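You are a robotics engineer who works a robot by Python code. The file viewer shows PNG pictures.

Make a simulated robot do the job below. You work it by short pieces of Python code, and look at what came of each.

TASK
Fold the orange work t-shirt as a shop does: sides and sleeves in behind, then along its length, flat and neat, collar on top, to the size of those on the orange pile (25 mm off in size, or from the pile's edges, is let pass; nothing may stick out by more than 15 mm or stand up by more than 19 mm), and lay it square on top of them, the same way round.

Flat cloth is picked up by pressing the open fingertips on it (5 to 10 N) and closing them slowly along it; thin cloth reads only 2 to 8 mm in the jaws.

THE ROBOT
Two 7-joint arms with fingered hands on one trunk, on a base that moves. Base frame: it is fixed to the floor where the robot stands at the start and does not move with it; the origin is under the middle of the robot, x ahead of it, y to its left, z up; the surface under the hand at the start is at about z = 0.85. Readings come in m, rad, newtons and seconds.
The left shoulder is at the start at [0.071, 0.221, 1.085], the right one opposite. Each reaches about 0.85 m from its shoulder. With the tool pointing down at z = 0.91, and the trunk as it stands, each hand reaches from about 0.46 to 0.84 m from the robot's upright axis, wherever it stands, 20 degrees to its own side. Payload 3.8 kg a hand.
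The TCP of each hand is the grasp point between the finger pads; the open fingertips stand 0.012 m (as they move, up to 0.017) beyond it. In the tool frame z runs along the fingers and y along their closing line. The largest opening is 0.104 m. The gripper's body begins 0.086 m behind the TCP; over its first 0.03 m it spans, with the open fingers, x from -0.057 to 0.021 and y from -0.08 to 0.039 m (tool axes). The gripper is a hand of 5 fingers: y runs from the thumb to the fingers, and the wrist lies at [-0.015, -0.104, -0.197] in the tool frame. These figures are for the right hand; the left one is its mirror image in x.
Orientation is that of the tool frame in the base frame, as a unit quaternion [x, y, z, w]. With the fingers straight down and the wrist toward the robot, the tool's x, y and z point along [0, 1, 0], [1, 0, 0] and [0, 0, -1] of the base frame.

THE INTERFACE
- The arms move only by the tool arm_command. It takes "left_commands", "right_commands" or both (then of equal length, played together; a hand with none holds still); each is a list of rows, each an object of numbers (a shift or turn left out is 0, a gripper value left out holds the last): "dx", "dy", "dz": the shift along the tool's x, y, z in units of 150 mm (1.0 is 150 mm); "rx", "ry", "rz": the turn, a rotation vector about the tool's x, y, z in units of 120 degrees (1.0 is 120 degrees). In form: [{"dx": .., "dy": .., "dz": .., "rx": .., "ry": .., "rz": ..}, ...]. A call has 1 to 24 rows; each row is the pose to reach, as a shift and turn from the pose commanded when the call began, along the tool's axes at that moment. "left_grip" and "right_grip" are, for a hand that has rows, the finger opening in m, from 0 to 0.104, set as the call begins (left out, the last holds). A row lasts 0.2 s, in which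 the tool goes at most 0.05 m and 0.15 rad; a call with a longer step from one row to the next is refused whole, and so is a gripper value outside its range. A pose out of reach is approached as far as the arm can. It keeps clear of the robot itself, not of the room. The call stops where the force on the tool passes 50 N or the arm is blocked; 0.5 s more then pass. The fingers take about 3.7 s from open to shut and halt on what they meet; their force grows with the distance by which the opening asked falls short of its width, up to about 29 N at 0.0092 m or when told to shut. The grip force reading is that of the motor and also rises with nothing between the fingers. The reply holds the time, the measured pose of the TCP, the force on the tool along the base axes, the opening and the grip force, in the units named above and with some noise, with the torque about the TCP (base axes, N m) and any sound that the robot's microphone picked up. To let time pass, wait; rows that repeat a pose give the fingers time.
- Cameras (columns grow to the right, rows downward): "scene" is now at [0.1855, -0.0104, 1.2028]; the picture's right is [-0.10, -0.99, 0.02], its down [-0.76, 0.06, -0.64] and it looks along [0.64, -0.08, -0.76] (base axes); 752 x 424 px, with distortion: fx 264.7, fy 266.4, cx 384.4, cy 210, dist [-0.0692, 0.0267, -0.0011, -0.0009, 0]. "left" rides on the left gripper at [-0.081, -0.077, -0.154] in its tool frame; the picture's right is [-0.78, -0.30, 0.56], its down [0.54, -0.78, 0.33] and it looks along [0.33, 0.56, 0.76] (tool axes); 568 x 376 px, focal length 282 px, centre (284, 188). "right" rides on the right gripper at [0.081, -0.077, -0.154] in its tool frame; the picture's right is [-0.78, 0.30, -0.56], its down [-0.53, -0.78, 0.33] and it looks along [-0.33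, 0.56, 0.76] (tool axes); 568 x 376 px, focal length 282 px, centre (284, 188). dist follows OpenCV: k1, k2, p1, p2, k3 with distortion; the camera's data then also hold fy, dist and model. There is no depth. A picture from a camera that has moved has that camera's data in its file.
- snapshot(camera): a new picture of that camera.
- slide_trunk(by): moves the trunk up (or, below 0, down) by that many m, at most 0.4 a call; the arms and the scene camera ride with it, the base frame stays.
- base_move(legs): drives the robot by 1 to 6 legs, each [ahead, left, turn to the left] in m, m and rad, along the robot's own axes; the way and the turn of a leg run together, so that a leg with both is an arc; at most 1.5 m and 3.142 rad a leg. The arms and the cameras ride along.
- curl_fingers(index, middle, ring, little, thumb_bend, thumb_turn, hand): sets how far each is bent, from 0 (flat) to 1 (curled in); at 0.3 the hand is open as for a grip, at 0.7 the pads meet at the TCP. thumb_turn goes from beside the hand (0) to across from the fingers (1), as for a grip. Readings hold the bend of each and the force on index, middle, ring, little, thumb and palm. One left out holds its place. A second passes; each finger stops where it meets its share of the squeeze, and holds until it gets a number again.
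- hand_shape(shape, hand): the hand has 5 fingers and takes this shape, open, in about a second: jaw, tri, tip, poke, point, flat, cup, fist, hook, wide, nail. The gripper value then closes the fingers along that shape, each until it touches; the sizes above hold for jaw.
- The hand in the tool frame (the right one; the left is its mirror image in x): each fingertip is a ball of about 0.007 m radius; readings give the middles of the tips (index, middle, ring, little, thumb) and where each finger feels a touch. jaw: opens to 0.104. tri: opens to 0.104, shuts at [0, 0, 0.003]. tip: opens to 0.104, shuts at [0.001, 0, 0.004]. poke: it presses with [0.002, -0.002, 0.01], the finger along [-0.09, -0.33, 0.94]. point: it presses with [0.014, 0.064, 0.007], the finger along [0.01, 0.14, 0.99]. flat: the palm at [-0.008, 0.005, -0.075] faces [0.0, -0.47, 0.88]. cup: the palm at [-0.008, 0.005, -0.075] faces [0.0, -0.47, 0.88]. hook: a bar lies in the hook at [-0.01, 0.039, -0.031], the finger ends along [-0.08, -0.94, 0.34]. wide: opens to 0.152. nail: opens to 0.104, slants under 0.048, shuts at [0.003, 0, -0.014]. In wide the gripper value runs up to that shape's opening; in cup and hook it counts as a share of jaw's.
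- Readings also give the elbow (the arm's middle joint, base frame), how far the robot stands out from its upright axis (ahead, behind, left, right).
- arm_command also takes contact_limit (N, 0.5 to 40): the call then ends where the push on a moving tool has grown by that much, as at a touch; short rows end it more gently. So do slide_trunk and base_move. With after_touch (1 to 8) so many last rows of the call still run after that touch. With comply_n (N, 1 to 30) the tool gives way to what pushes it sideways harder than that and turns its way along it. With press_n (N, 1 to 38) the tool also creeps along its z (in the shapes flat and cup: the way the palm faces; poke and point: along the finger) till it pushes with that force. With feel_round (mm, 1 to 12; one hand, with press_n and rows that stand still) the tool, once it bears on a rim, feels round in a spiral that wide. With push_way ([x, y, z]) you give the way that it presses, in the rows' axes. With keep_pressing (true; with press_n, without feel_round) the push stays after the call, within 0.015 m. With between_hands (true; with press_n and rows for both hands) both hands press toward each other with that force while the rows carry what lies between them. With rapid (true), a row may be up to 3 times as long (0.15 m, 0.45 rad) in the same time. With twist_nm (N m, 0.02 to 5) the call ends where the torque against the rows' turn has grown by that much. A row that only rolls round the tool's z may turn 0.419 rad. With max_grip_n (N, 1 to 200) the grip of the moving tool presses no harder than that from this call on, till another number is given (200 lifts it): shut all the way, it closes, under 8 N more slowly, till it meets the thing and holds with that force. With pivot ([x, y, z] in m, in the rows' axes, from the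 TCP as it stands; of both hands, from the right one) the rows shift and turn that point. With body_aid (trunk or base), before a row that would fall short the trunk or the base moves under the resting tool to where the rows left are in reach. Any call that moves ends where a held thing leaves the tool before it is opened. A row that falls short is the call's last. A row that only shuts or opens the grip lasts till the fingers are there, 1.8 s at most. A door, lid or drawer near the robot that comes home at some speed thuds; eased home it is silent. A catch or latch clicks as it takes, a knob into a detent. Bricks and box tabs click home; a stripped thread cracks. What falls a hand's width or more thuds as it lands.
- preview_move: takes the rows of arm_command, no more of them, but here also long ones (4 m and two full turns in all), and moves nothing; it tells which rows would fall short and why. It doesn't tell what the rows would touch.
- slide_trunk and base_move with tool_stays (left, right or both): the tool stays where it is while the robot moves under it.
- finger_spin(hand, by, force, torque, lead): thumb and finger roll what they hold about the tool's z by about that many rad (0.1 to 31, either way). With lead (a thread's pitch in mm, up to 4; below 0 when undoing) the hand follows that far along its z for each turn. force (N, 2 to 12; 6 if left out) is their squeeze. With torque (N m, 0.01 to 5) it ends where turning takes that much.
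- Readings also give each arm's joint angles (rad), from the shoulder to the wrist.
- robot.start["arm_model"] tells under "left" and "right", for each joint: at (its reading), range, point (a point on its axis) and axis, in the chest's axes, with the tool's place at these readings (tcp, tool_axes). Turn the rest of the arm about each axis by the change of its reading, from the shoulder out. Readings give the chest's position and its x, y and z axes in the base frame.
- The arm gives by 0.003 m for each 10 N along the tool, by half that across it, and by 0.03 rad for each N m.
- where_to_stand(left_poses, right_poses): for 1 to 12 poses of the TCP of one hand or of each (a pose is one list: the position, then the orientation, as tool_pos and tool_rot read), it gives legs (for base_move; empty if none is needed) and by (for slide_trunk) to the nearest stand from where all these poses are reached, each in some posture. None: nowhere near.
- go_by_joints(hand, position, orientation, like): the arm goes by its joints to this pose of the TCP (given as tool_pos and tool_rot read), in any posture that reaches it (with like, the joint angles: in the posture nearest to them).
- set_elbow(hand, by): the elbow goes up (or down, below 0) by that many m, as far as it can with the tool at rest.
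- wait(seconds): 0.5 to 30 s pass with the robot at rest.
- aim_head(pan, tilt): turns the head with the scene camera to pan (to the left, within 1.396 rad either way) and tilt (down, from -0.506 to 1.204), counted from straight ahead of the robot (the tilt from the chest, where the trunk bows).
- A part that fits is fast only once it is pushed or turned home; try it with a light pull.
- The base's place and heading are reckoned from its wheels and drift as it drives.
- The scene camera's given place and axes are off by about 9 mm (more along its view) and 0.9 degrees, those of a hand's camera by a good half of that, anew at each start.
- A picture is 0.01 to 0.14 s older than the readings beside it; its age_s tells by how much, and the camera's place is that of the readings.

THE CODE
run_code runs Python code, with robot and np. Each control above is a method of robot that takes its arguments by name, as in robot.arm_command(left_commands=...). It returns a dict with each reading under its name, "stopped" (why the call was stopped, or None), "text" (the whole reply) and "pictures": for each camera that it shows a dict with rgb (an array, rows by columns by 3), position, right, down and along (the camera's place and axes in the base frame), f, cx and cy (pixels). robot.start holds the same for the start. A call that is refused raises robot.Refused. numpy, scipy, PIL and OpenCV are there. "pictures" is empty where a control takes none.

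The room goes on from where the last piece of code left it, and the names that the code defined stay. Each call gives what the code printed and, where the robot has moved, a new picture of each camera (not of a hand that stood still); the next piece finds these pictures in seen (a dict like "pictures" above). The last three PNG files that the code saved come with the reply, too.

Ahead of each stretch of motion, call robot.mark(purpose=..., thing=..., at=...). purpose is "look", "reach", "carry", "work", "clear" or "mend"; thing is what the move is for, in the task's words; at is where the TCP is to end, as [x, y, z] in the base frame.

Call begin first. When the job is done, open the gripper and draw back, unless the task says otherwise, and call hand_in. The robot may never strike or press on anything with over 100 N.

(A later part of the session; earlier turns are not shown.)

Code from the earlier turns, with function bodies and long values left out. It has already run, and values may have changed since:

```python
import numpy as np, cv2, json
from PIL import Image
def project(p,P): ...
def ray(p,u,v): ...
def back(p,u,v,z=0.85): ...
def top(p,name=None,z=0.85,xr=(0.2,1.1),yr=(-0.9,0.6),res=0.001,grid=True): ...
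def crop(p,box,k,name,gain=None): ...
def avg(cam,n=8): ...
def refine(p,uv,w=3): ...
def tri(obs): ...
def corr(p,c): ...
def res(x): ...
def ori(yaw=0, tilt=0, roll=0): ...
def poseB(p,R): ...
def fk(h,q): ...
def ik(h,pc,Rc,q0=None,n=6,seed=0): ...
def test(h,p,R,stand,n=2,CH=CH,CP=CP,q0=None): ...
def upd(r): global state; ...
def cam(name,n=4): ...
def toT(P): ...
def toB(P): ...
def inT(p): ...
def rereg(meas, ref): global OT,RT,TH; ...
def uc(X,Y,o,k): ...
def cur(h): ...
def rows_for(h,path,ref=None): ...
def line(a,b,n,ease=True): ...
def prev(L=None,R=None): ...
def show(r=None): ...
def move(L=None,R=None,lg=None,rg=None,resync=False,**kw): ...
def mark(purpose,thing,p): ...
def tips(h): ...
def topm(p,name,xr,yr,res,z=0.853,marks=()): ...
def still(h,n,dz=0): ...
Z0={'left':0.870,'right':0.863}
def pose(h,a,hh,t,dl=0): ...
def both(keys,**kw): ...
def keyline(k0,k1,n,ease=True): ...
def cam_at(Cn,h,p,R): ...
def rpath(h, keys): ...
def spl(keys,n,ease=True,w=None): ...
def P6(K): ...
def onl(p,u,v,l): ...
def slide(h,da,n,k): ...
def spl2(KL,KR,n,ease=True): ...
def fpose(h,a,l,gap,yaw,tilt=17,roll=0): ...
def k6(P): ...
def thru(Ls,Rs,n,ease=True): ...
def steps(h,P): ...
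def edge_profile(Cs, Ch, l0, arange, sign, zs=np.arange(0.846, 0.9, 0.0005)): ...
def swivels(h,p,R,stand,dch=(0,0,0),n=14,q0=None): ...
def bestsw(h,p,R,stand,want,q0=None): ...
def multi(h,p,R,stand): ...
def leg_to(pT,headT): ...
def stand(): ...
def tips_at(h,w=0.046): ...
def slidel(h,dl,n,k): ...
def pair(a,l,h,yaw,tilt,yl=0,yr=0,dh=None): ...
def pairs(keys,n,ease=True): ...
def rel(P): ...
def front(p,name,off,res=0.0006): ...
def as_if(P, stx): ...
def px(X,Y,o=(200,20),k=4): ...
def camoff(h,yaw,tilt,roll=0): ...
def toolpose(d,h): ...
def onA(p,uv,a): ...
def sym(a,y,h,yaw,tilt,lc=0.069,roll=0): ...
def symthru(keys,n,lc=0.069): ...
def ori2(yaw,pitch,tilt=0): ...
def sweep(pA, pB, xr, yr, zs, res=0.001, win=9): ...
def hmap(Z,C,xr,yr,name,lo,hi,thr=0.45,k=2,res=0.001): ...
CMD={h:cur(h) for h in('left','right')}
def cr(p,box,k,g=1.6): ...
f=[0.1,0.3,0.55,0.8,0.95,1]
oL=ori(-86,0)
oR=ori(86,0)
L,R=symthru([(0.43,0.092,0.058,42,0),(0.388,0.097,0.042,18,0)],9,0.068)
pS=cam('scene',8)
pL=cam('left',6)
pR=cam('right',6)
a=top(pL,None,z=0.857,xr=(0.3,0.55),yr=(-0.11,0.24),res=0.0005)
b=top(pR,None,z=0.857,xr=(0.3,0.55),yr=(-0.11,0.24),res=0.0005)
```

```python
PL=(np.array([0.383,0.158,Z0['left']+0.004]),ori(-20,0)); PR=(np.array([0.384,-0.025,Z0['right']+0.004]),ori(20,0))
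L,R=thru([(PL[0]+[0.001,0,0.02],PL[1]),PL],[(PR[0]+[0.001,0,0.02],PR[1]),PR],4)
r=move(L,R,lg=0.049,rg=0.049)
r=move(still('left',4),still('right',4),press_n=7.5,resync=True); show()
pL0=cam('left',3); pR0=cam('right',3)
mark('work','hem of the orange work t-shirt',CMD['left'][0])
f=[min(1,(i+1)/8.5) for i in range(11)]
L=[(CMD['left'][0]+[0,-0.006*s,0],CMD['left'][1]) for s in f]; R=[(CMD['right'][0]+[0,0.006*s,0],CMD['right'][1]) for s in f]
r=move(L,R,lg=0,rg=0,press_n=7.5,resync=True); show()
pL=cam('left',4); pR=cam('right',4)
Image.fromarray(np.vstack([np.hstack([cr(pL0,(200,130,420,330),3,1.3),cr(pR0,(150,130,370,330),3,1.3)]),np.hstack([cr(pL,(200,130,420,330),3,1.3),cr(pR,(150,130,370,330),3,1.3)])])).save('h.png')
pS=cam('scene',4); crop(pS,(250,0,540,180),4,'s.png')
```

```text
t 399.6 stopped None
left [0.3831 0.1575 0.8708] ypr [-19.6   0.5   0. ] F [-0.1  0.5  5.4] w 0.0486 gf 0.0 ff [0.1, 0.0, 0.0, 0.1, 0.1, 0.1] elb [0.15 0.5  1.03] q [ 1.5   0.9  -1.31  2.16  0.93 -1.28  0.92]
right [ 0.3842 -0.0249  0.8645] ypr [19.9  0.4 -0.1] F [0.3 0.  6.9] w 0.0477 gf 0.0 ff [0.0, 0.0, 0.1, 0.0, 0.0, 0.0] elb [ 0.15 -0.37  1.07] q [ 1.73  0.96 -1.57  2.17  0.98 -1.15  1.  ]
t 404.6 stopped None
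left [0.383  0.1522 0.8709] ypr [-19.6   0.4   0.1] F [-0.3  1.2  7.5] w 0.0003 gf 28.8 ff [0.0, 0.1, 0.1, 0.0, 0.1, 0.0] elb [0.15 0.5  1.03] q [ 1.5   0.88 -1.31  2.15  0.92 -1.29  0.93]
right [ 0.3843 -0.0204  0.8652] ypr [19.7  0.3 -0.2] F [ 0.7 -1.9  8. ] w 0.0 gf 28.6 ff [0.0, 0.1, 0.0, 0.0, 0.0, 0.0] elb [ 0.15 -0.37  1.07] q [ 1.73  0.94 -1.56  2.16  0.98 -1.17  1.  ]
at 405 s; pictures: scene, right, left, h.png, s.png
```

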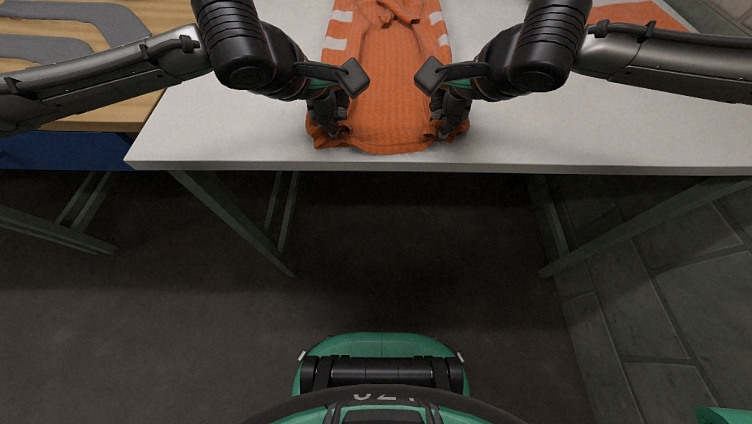

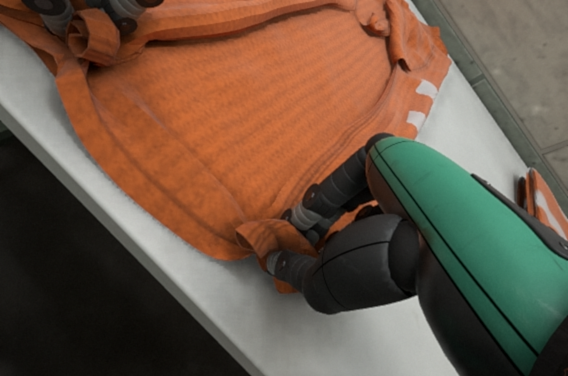

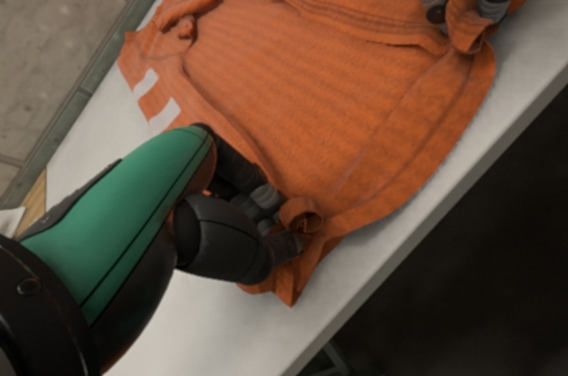

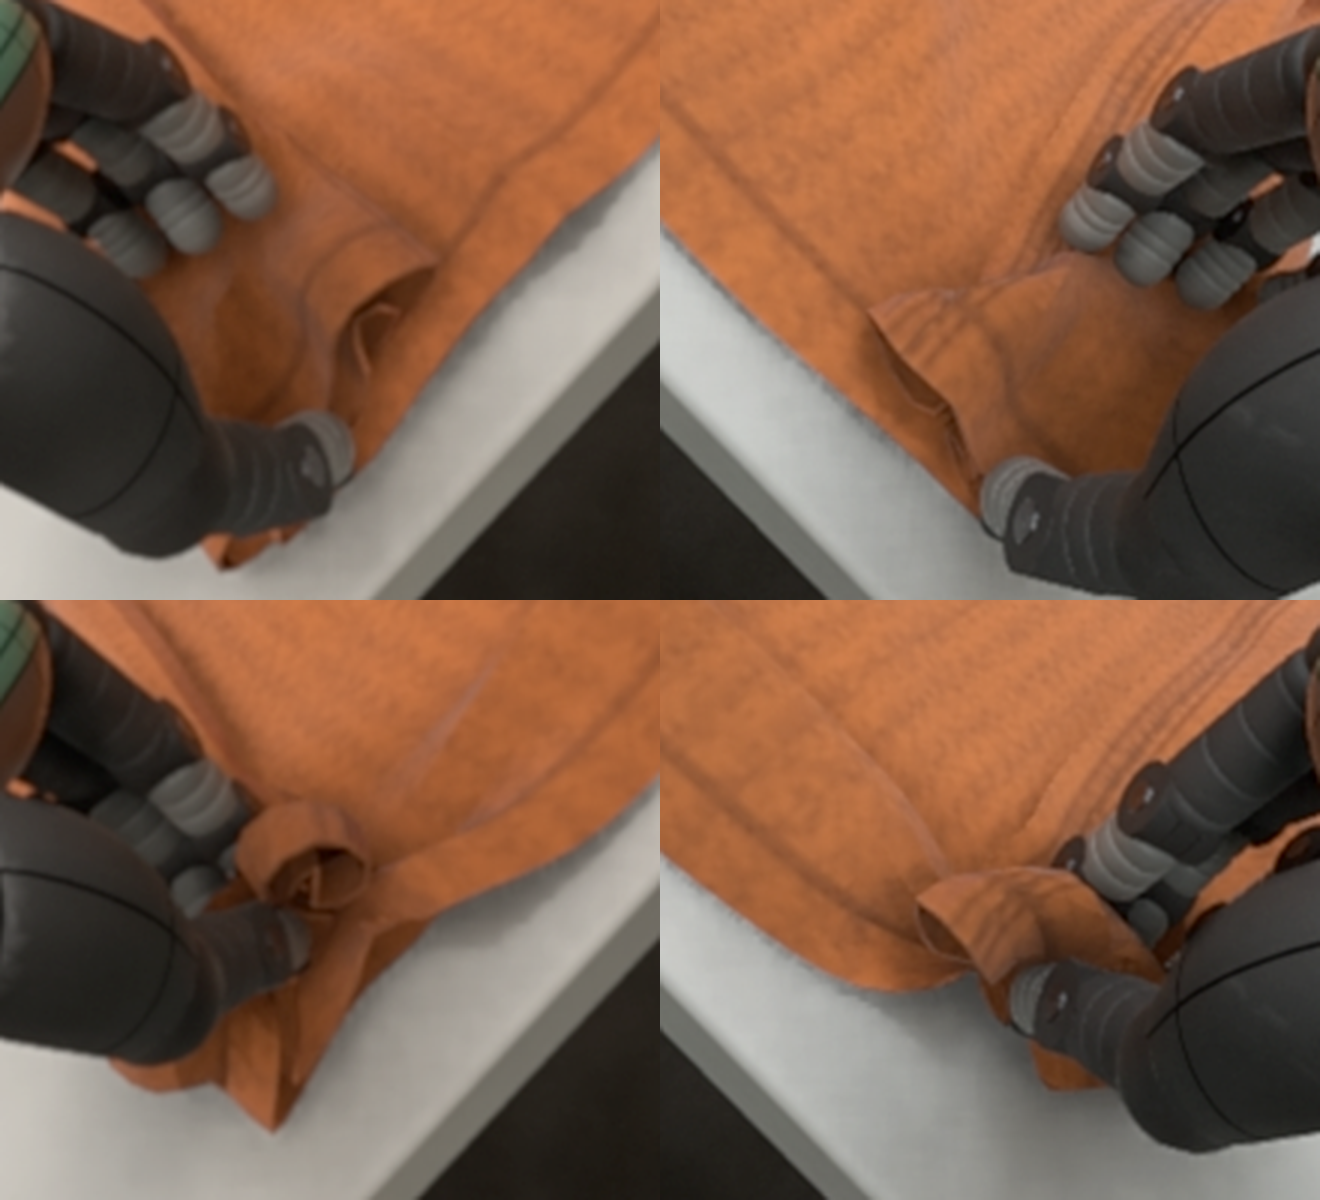

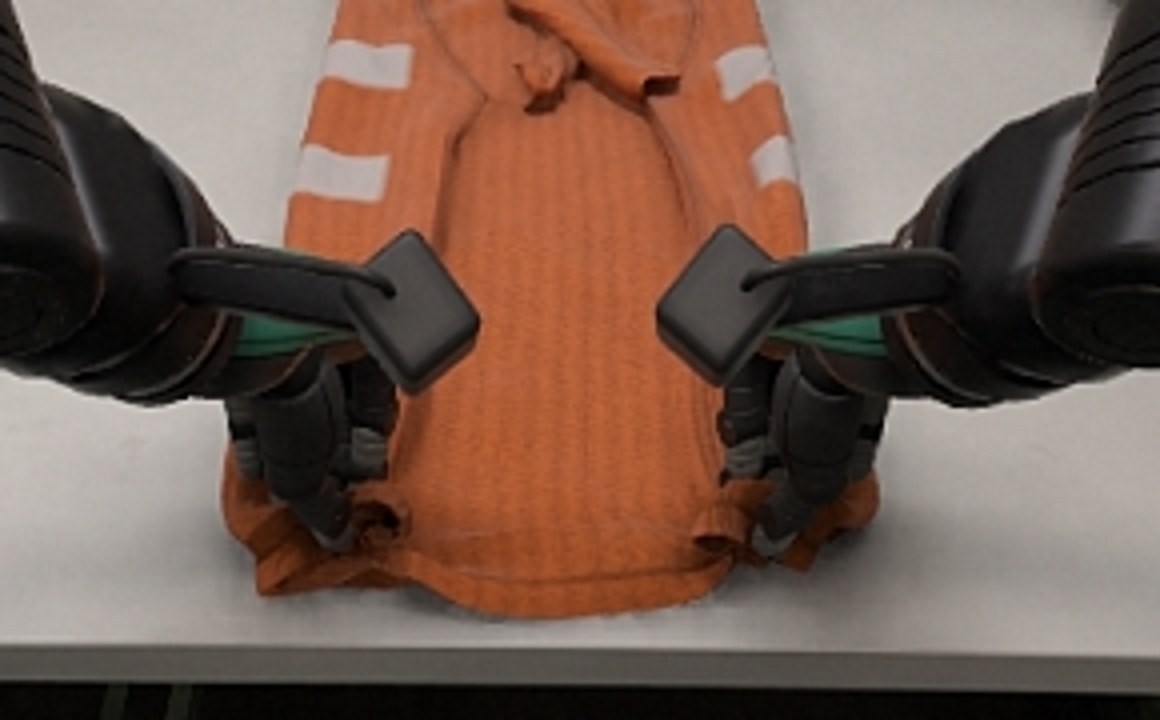

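```python
mark('work','orange work t-shirt, fold along its length',[0.81,0.152,0.895])
L,R=symthru([(0.384,0.0855,0.02,20,0),(0.386,0.086,0.075,20,3)],6,0.066)
r=move(L,R); show()
pL=cam('left',4); pR=cam('right',4)
Image.fromarray(np.hstack([cr(pL,(160,60,460,360),2,1.4),cr(pR,(110,60,410,360),2,1.4)])).save('h.png')
pS=cam('scene',4); Image.fromarray(cr(pS,(250,0,540,180),4,1.3)).save('s.png')
```

```text
t 406.2 stopped None
left [0.3867 0.151  0.9404] ypr [-20.4   2.5  -0.3] F [ 0.1 -0.7 -0.7] w 0.0003 gf 29.1 ff [0.0, 0.1, 0.0, 0.1, 0.0, 0.0] elb [0.16 0.5  1.05] q [ 1.6   0.88 -1.2   2.15  1.06 -1.37  0.88]
right [ 0.3864 -0.0198  0.9346] ypr [20.2  2.8  0.2] F [0.4 0.  0.1] w 0.0 gf 29.0 ff [0.1, 0.1, 0.0, 0.0, 0.1, 0.1] elb [ 0.15 -0.37  1.09] q [ 1.81  0.95 -1.45  2.18  1.11 -1.24  0.95]
at 406 s; pictures: scene, right, left, h.png, s.png
```

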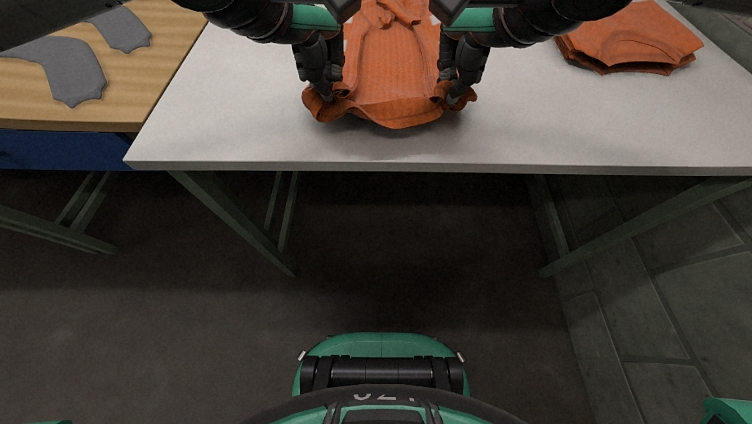

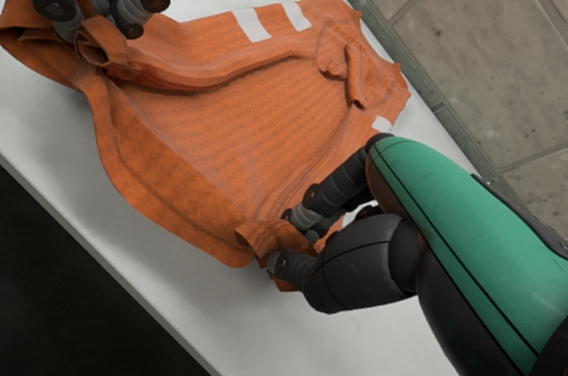

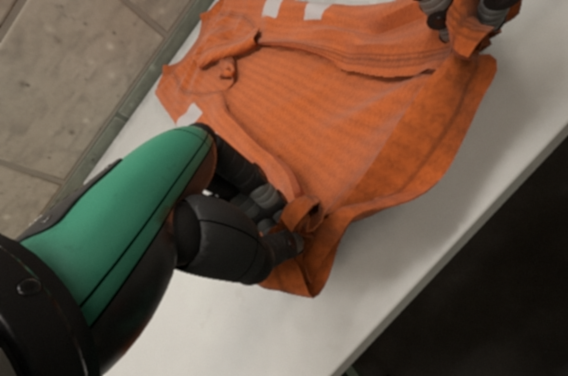

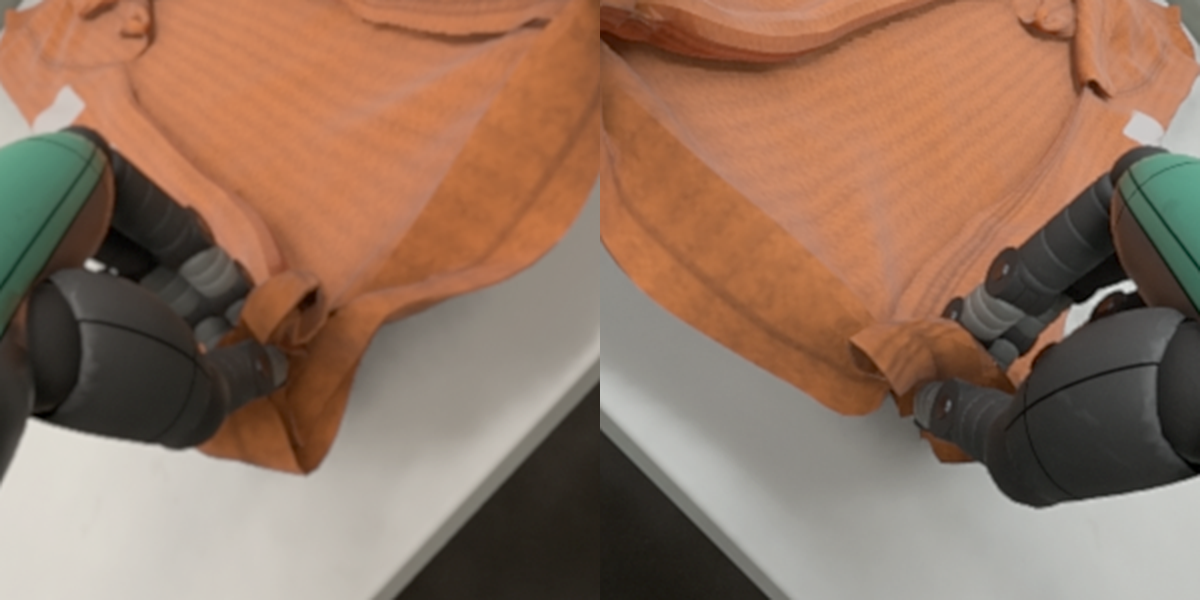

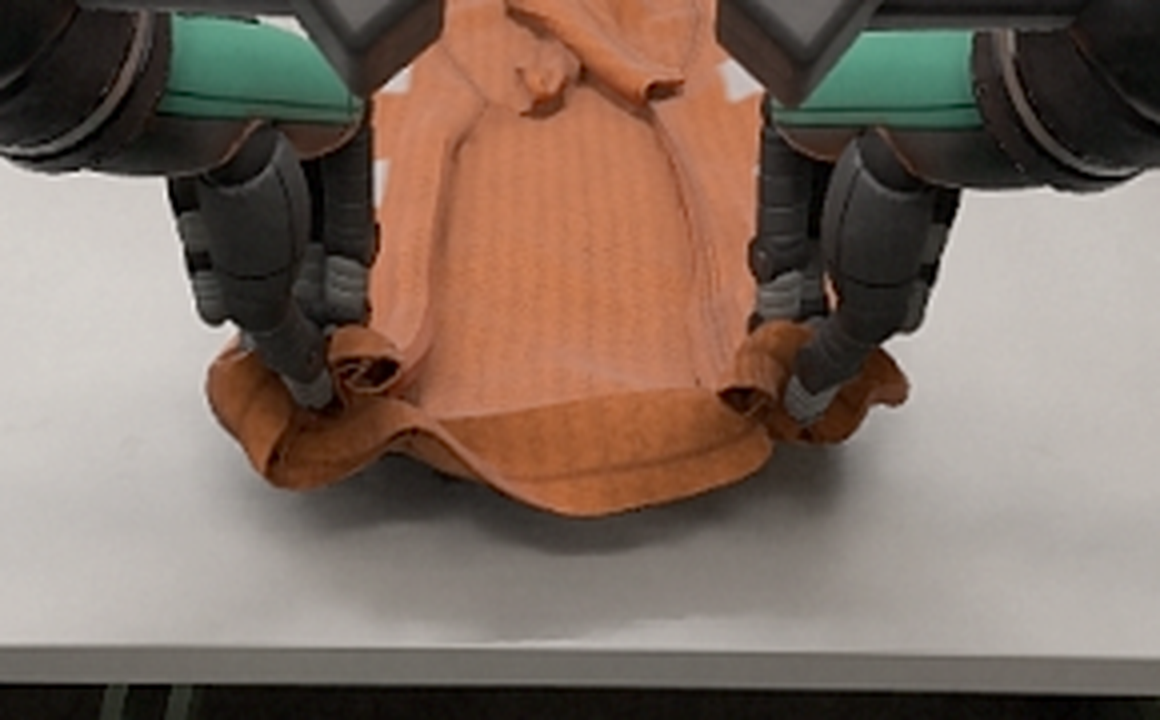

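```python
L,R=symthru([(0.388,0.086,0.15,20,10),(0.395,0.086,0.24,20,18),(0.41,0.086,0.31,20,24)],12,0.066)
t=prev(L,R); print(t[:300])
if t.startswith('every'):
    r=move(L,R); show()
    pL=cam('left',4); pR=cam('right',4); pS=cam('scene',4)
    Image.fromarray(np.hstack([pL['rgb'],pR['rgb']])).resize((568*3,376*3//2),Image.BICUBIC).save('h.png')
    a=top(pL,None,z=0.857,xr=(0.5,1.1),yr=(-0.15,0.28),res=0.0007)
    b=top(pR,None,z=0.857,xr=(0.5,1.1),yr=(-0.15,0.28),res=0.0007)
    Image.fromarray(np.hstack([a,b])).save('c.png')
```

```text
every row is in reach
left fingertips at the last pose, as now bent (base frame): [[0.443, -0.011, 1.18], [0.45, 0.002, 1.179], [0.456, 0.017, 1.18], [0.463, 0.03, 1.192], [0.433, 0.001, 1.175]]
right fingertips at the last pose, as now bent (base frame): [[0.385, -0.157, 1.168], [0.384, -0.175, 1.1
t 409.4 stopped None
left [0.4101 0.1511 1.1799] ypr [-19.8  24.    0.4] F [ 0.1 -0.5 -0.7] w 0.0 gf 29.4 ff [0.0, 0.0, 0.0, 0.0, 0.0, 0.0] elb [0.17 0.48 1.13] q [ 1.94  0.79 -0.97  2.    1.17 -1.46  0.8 ]
right [ 0.4114 -0.0199  1.1694] ypr [20.3 23.9  0. ] F [-0.4 -0.   0.4] w 0.0 gf 28.7 ff [0.0, 0.0, 0.0, 0.0, 0.0, 0.0] elb [ 0.15 -0.37  1.15] q [ 2.11  0.91 -1.2   2.04  1.26 -1.31  0.85]
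at 410 s; pictures: scene, right, left, h.png, c.png
```

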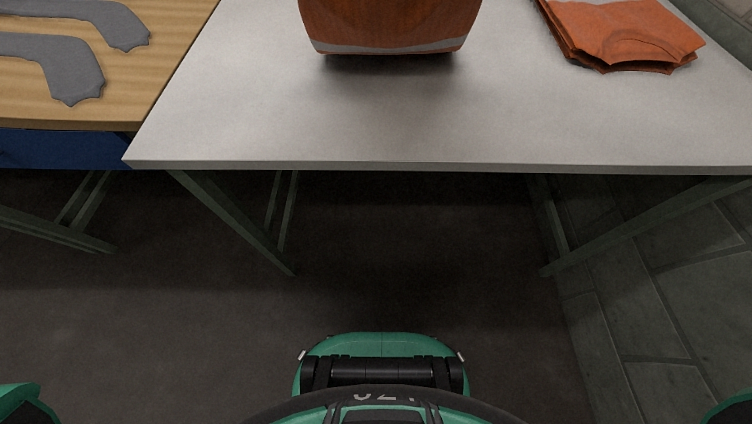

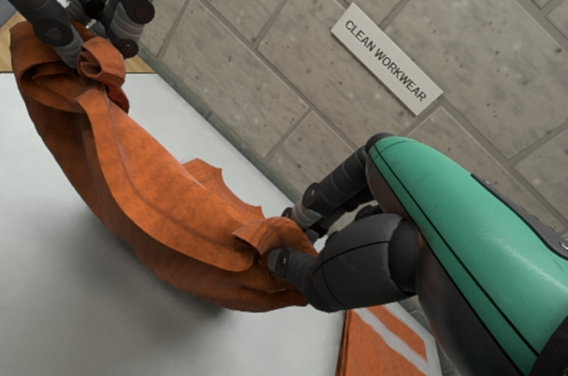

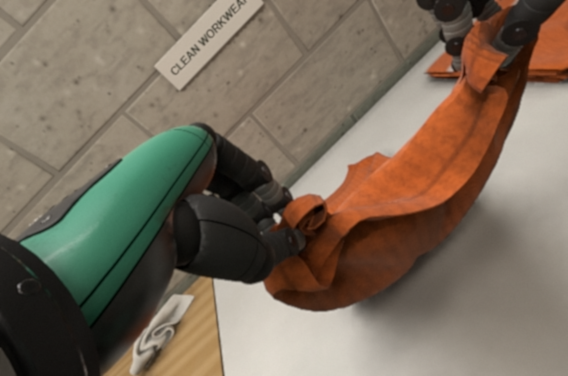

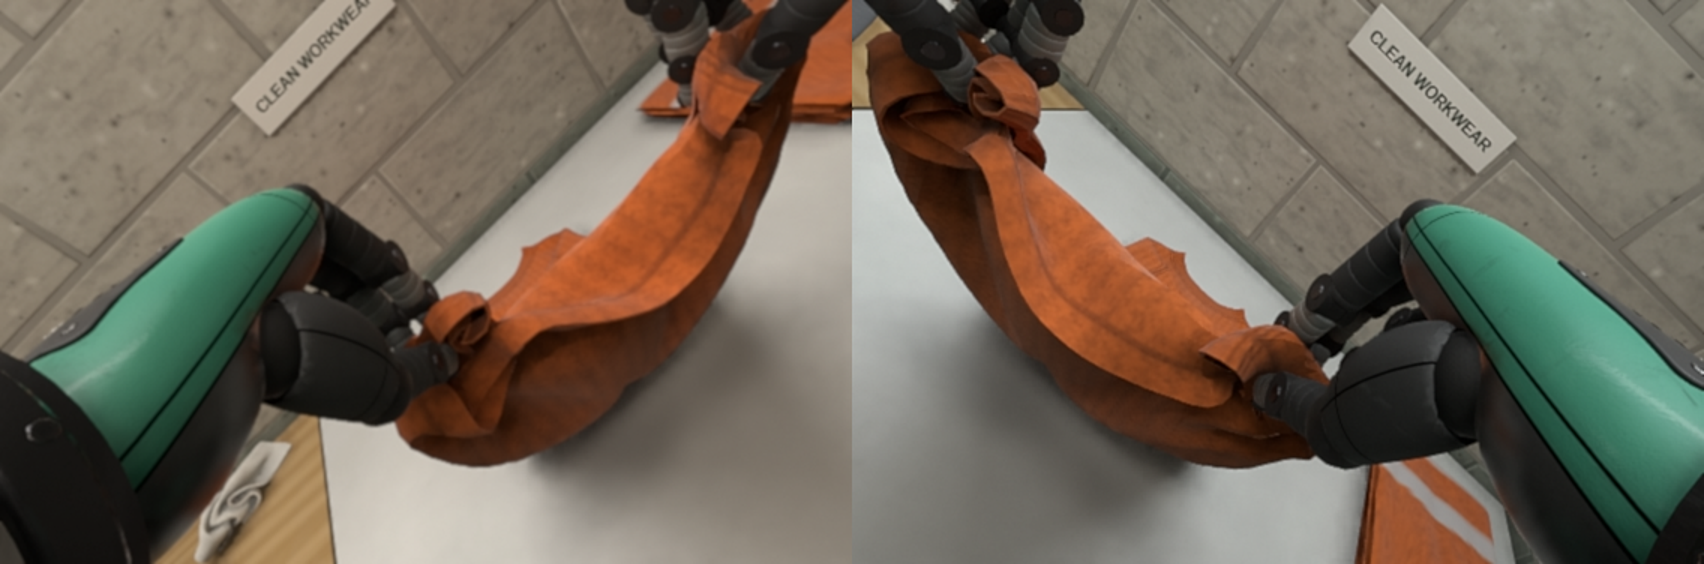

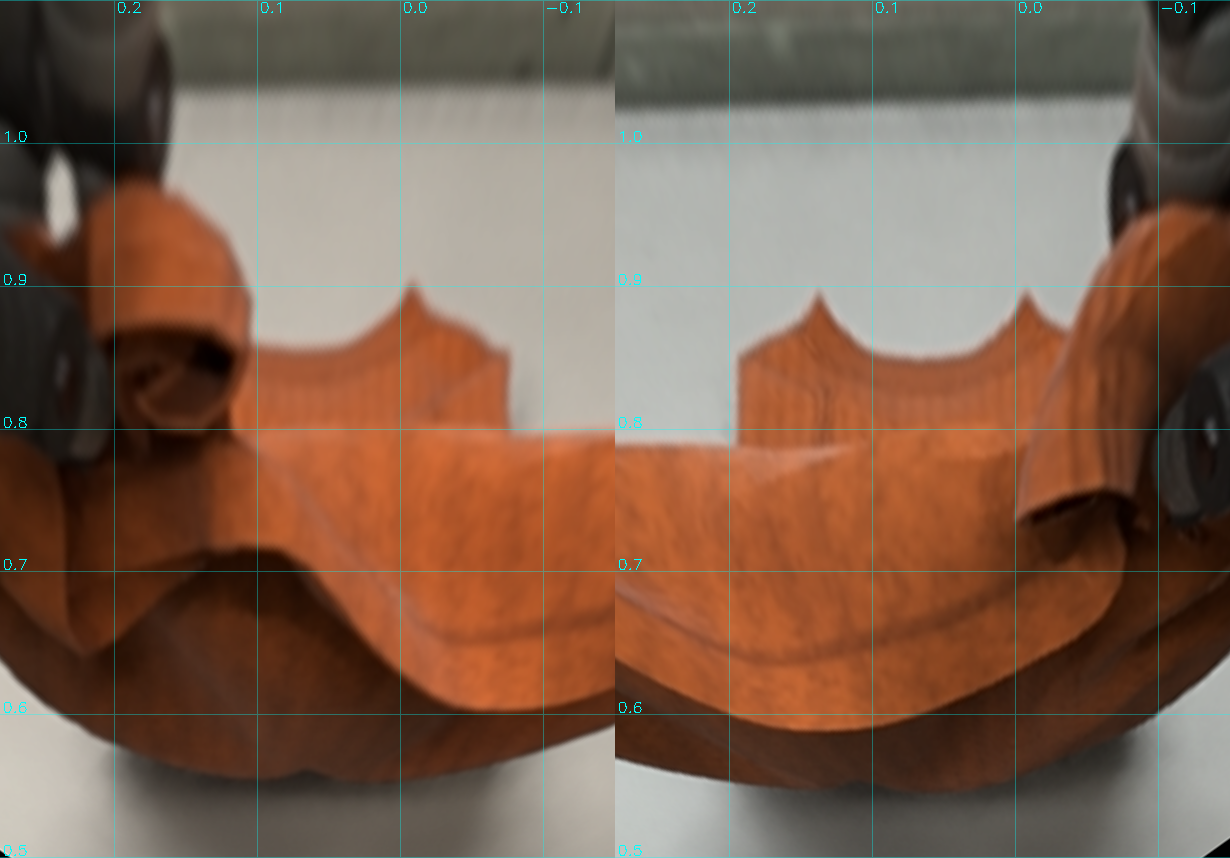

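```python
mark('work','orange work t-shirt, fold along its length',[0.782,0.148,0.895])
s0=stand()
r=upd(robot.base_move(legs=[leg_to((0.028,0.063),0.0)])); CMD={h:cur(h) for h in('left','right')}; show(); print(stand())
a0=(CMD['left'][0][0]+CMD['right'][0][0])/2
L,R=symthru([(0.560,0.086,0.272,20,21),(0.60,0.086,0.232,20,18),(0.66,0.086,0.175,20,14)],9,0.063)
t=prev(L,R); print(t[:100],steps('left',L))
if t.startswith('every') and abs(a0-0.555)<0.02:
    r=move(L,R); show()
pL=cam('left',4); pR=cam('right',4); pS=cam('scene',4)
Image.fromarray(np.hstack([pL['rgb'],pR['rgb']])).resize((568*3,376*3//2),Image.BICUBIC).save('h.png')
top(pS,'s.png',z=0.857,xr=(0.4,1.0),yr=(-0.2,0.32),res=0.0006)
```

```text
t 412.0 stopped None
left [0.5533 0.1403 1.1792] ypr [-20.6  24.    0.4] F [-0.1 -0.4 -0.4] w 0.0 gf 28.7 ff [0.0, 0.0, 0.0, 0.1, 0.0, 0.0] elb [0.32 0.47 1.13] q [ 1.94  0.79 -0.97  2.    1.16 -1.46  0.81]
right [ 0.552  -0.0311  1.1687] ypr [19.6 23.9  0. ] F [-0.3 -0.1  0.4] w 0.0 gf 29.0 ff [0.0, 0.1, 0.1, 0.0, 0.0, 0.0] elb [ 0.28 -0.37  1.15] q [ 2.11  0.91 -1.2   2.04  1.26 -1.31  0.85]
(0.020654067506975515, 0.0637009886361762, -0.220689030590299)
every row is in reach
left fingertips at the last pose, as now bent (base frame): [[0.674, -0.106, 1 (np.float64(0.025), 0.025)
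t 414.8 stopped None
left [0.6584 0.1492 1.045 ] ypr [-20.1  14.    0. ] F [-0.1 -0.4 -0.2] w 0.0 gf 29.2 ff [0.1, 0.0, 0.0, 0.0, 0.0, 0.1] elb [0.34 0.45 1.08] q [ 1.74  0.71 -1.13  1.72  1.07 -1.25  0.63]
right [ 0.6592 -0.0226  1.0388] ypr [20.1 14.5  0.1] F [-0.2 -0.1  0.4] w 0.0 gf 29.1 ff [0.0, 0.0, 0.2, 0.0, 0.0, 0.1] elb [ 0.33 -0.34  1.11] q [ 1.91  0.74 -1.36  1.72  1.16 -1.12  0.69]
at 415 s; pictures: scene, right, left, h.png, s.png
```

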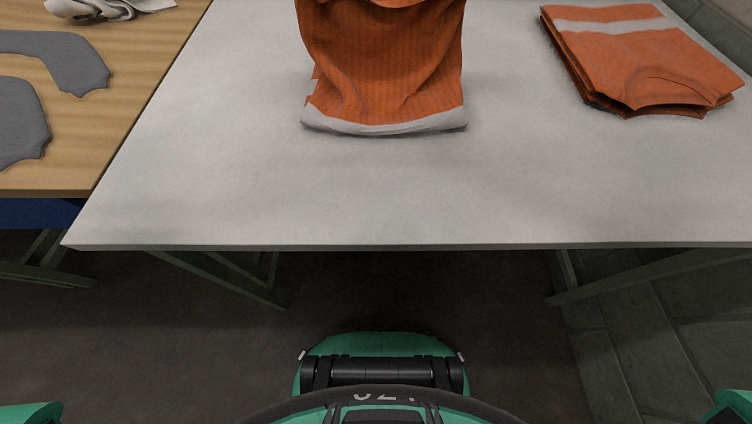

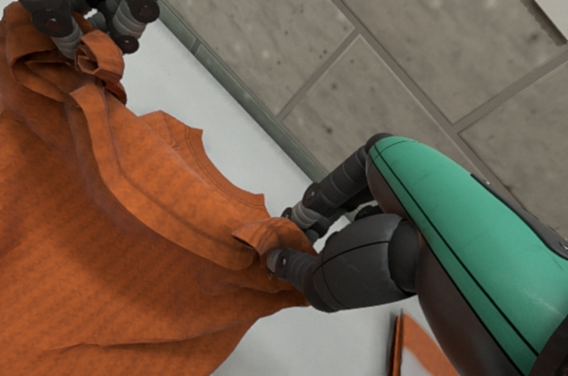

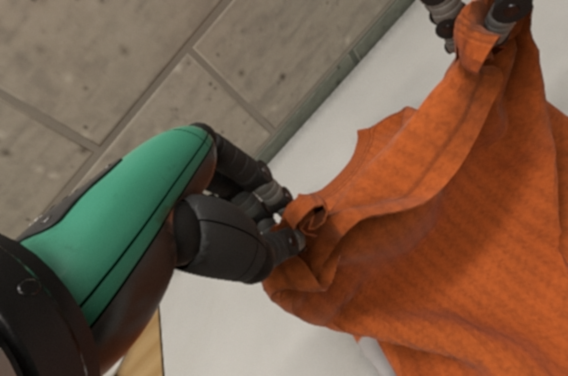

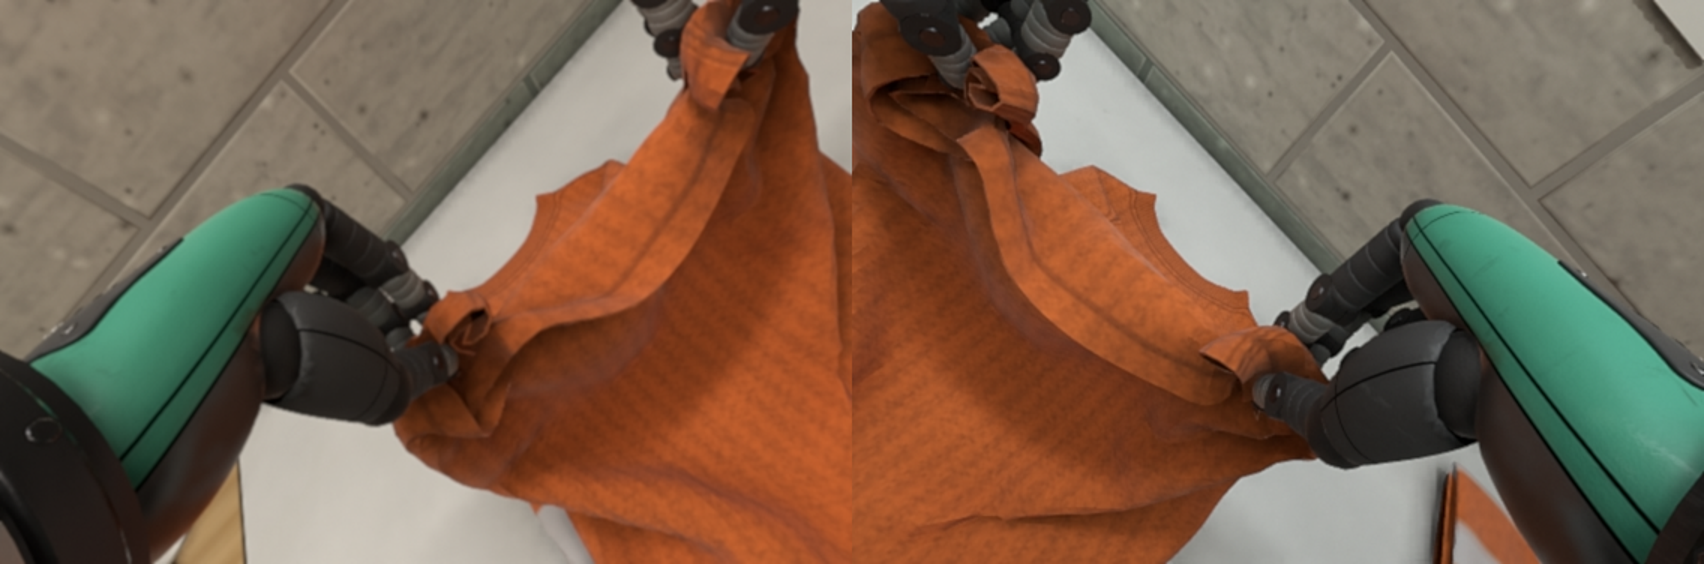

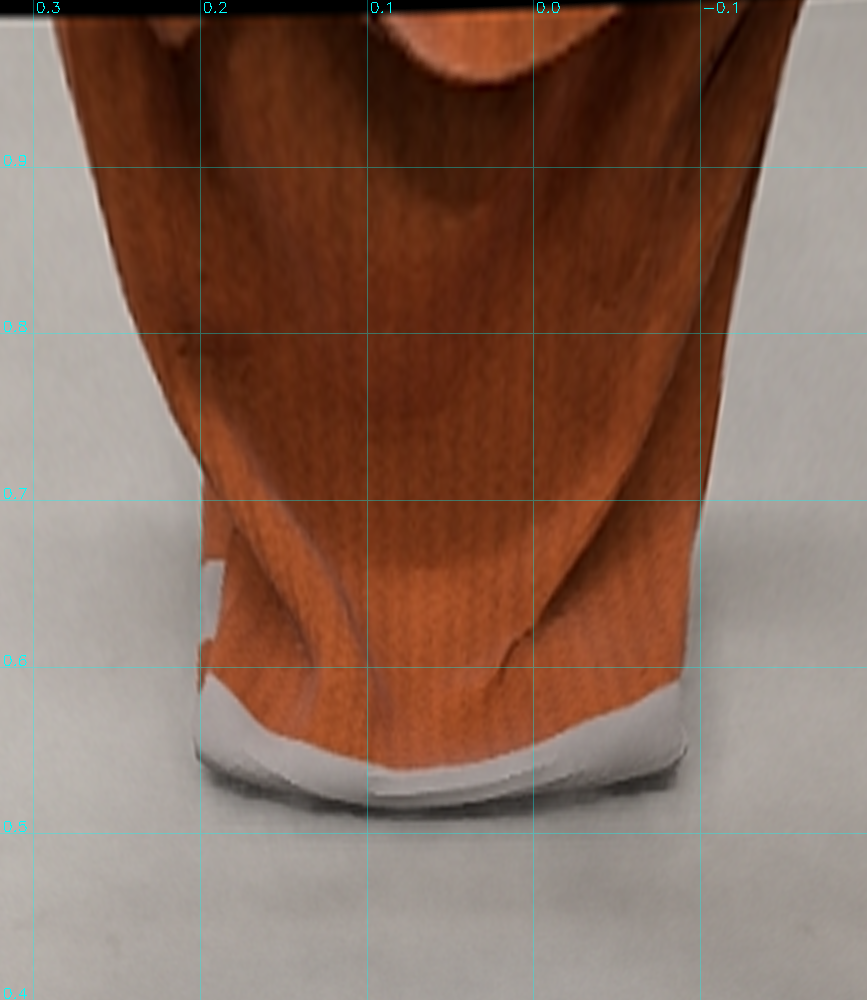

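```python
L,R=symthru([(0.72,0.087,0.125,20,11),(0.772,0.087,0.068,20,8)],6,0.063)
r=move(L,R); show()
pL=cam('left',4); pR=cam('right',4); pS=cam('scene',4)
Image.fromarray(np.hstack([pL['rgb'],pR['rgb']])).resize((568*3,376*3//2),Image.BICUBIC).save('h.png')
top(pS,'s.png',z=0.862,xr=(0.4,1.0),yr=(-0.2,0.32),res=0.0006)
a=top(pL,None,z=0.857,xr=(0.7,1.05),yr=(-0.15,0.28),res=0.0007)
b=top(pR,None,z=0.857,xr=(0.7,1.05),yr=(-0.15,0.28),res=0.0007)
Image.fromarray(np.hstack([a,b])).save('c.png')
```

```text
t 416.8 stopped None
left [0.7711 0.1499 0.9381] ypr [-20.2   7.7   0.1] F [ 0.1 -0.7 -0.2] w 0.0 gf 28.9 ff [0.0, 0.0, 0.0, 0.1, 0.0, 0.1] elb [0.38 0.37 1.05] q [ 1.66  0.41 -1.19  1.08  1.08 -1.04  0.31]
right [ 0.7716 -0.0238  0.9321] ypr [20.2  8.3  0.2] F [ 0.3 -0.1  0.4] w 0.0 gf 29.0 ff [0.0, 0.0, 0.1, 0.0, 0.1, 0.0] elb [ 0.37 -0.25  1.08] q [ 1.77  0.43 -1.42  1.07  1.24 -0.93  0.35]
at 417 s; pictures: scene, right, left, h.png, s.png, c.png
```

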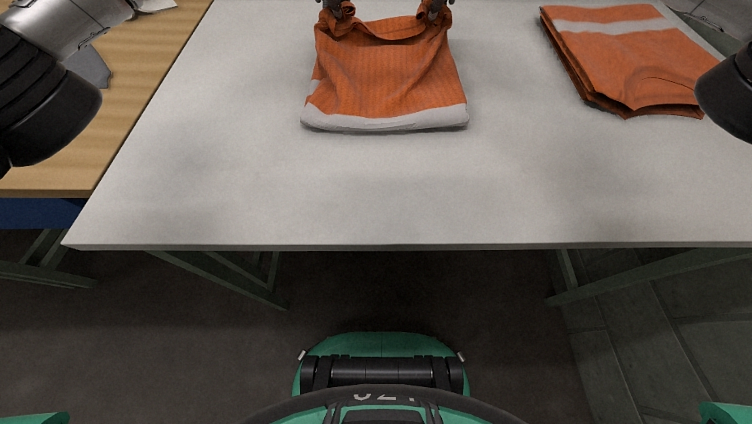

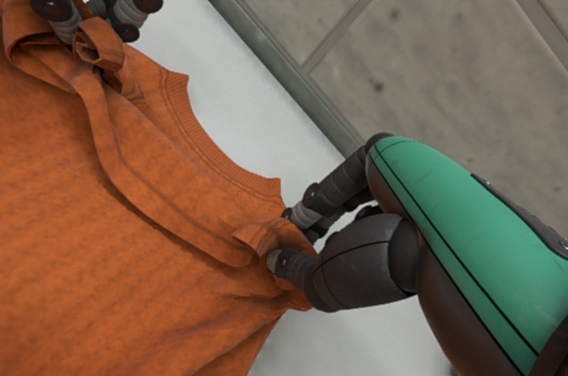

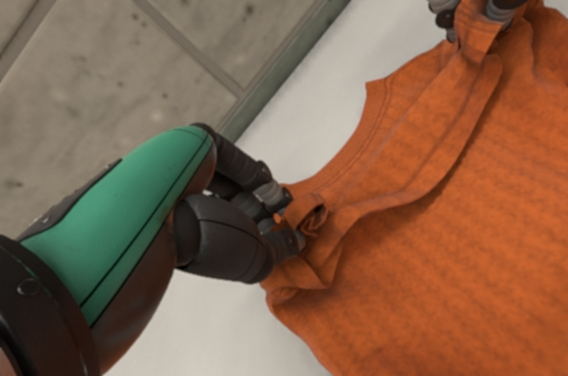

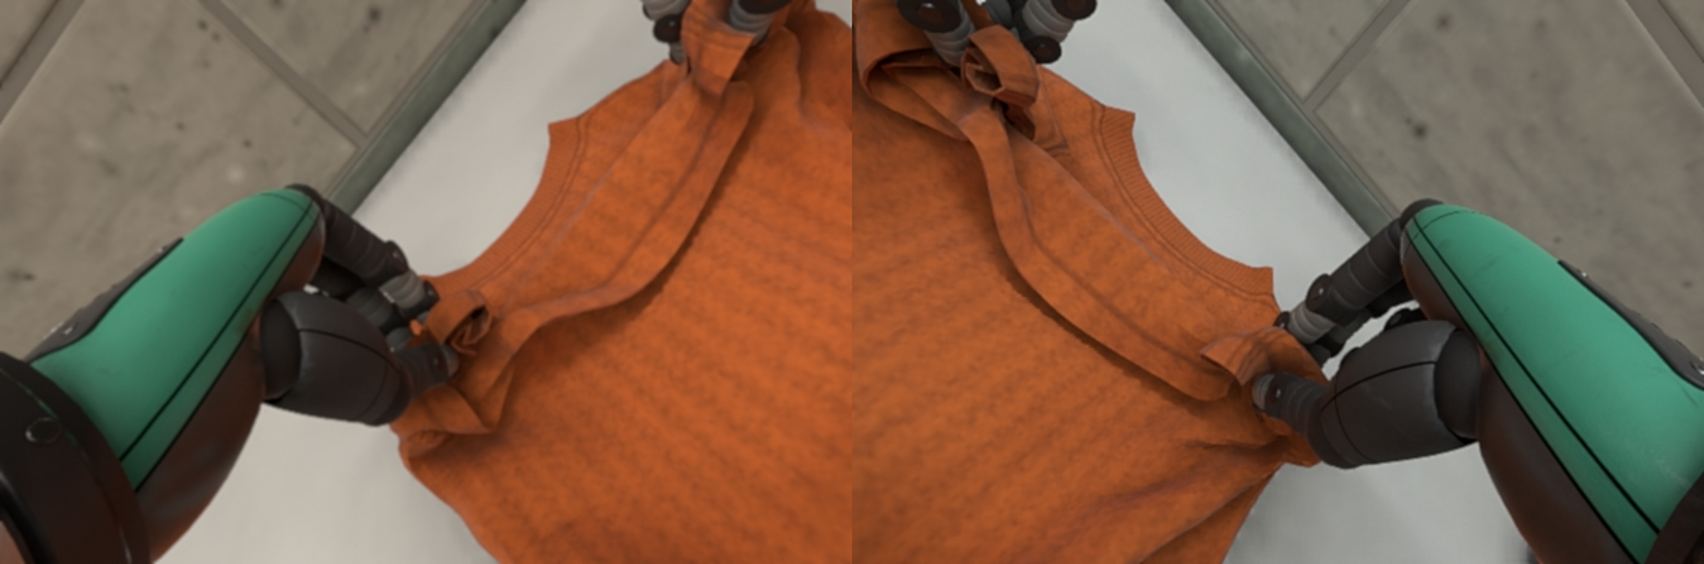

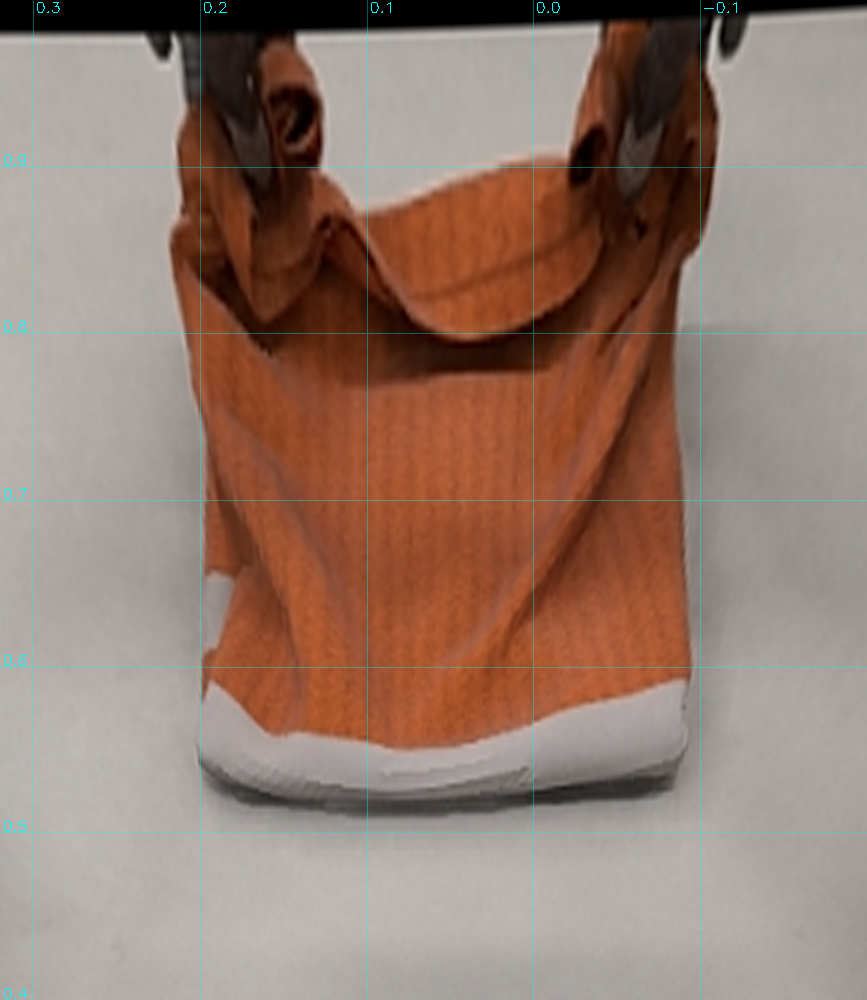

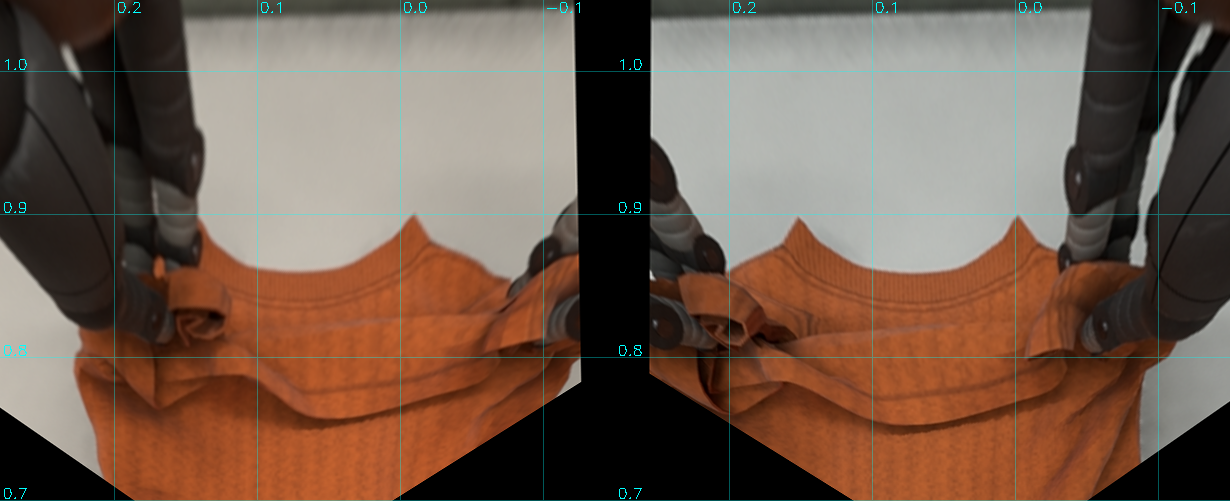

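```python
L,R=symthru([(0.795,0.087,0.042,20,12),(0.807,0.087,0.020,20,16)],4,0.063)
r=move(L,R); show()
for ae,tl in ((0.875,22),(0.885,26),(0.895,30)):
    L,R=symthru([(0.84,0.085,0.019,20,20),(ae,0.083,0.021,20,tl)],8,0.063); print(ae,tl,prev(L,R)[:150].replace('\n',' '))
pL=cam('left',4); pR=cam('right',4); pS=cam('scene',4)
Image.fromarray(np.hstack([pL['rgb'],pR['rgb']])).resize((568*3,376*3//2),Image.BICUBIC).save('h.png')
top(pS,'s.png',z=0.862,xr=(0.4,1.0),yr=(-0.2,0.32),res=0.0006)
```

```text
t 418.8 stopped None
left [0.8066 0.1499 0.8904] ypr [-20.1  16.2   0.1] F [-0.6 -0.4  0.5] w 0.0 gf 28.6 ff [0.1, 0.0, 0.1, 0.1, 0.0, 0.0] elb [0.37 0.37 1.03] q [ 1.57  0.39 -1.22  1.    1.01 -0.77  0.3 ]
right [ 0.8055 -0.0236  0.8845] ypr [20.1 16.   0.2] F [-0.7  0.3  1.6] w 0.0 gf 29.1 ff [0.0, 0.0, 0.1, 0.1, 0.0, 0.0] elb [ 0.37 -0.24  1.05] q [ 1.66  0.39 -1.42  0.98  1.14 -0.69  0.35]
0.875 22 left hand would fall short: row 8 (row 8: the arm is stretched; short by 0.004 m and 0.0 rad; the last pose is in reach with the trunk moved by -0.15 
0.885 26 left hand would fall short: row 8 (row 8: the arm is stretched; short by 0.007 m and 0.017 rad; the last pose is in reach with the trunk moved by -0.1
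0.895 30 left hand would fall short: row 7, 8 (row 7: the arm is stretched; short by 0.005 m and 0.017 rad; the last pose is in reach with the trunk moved by -
at 419 s; pictures: scene, right, left, h.png, s.png
```

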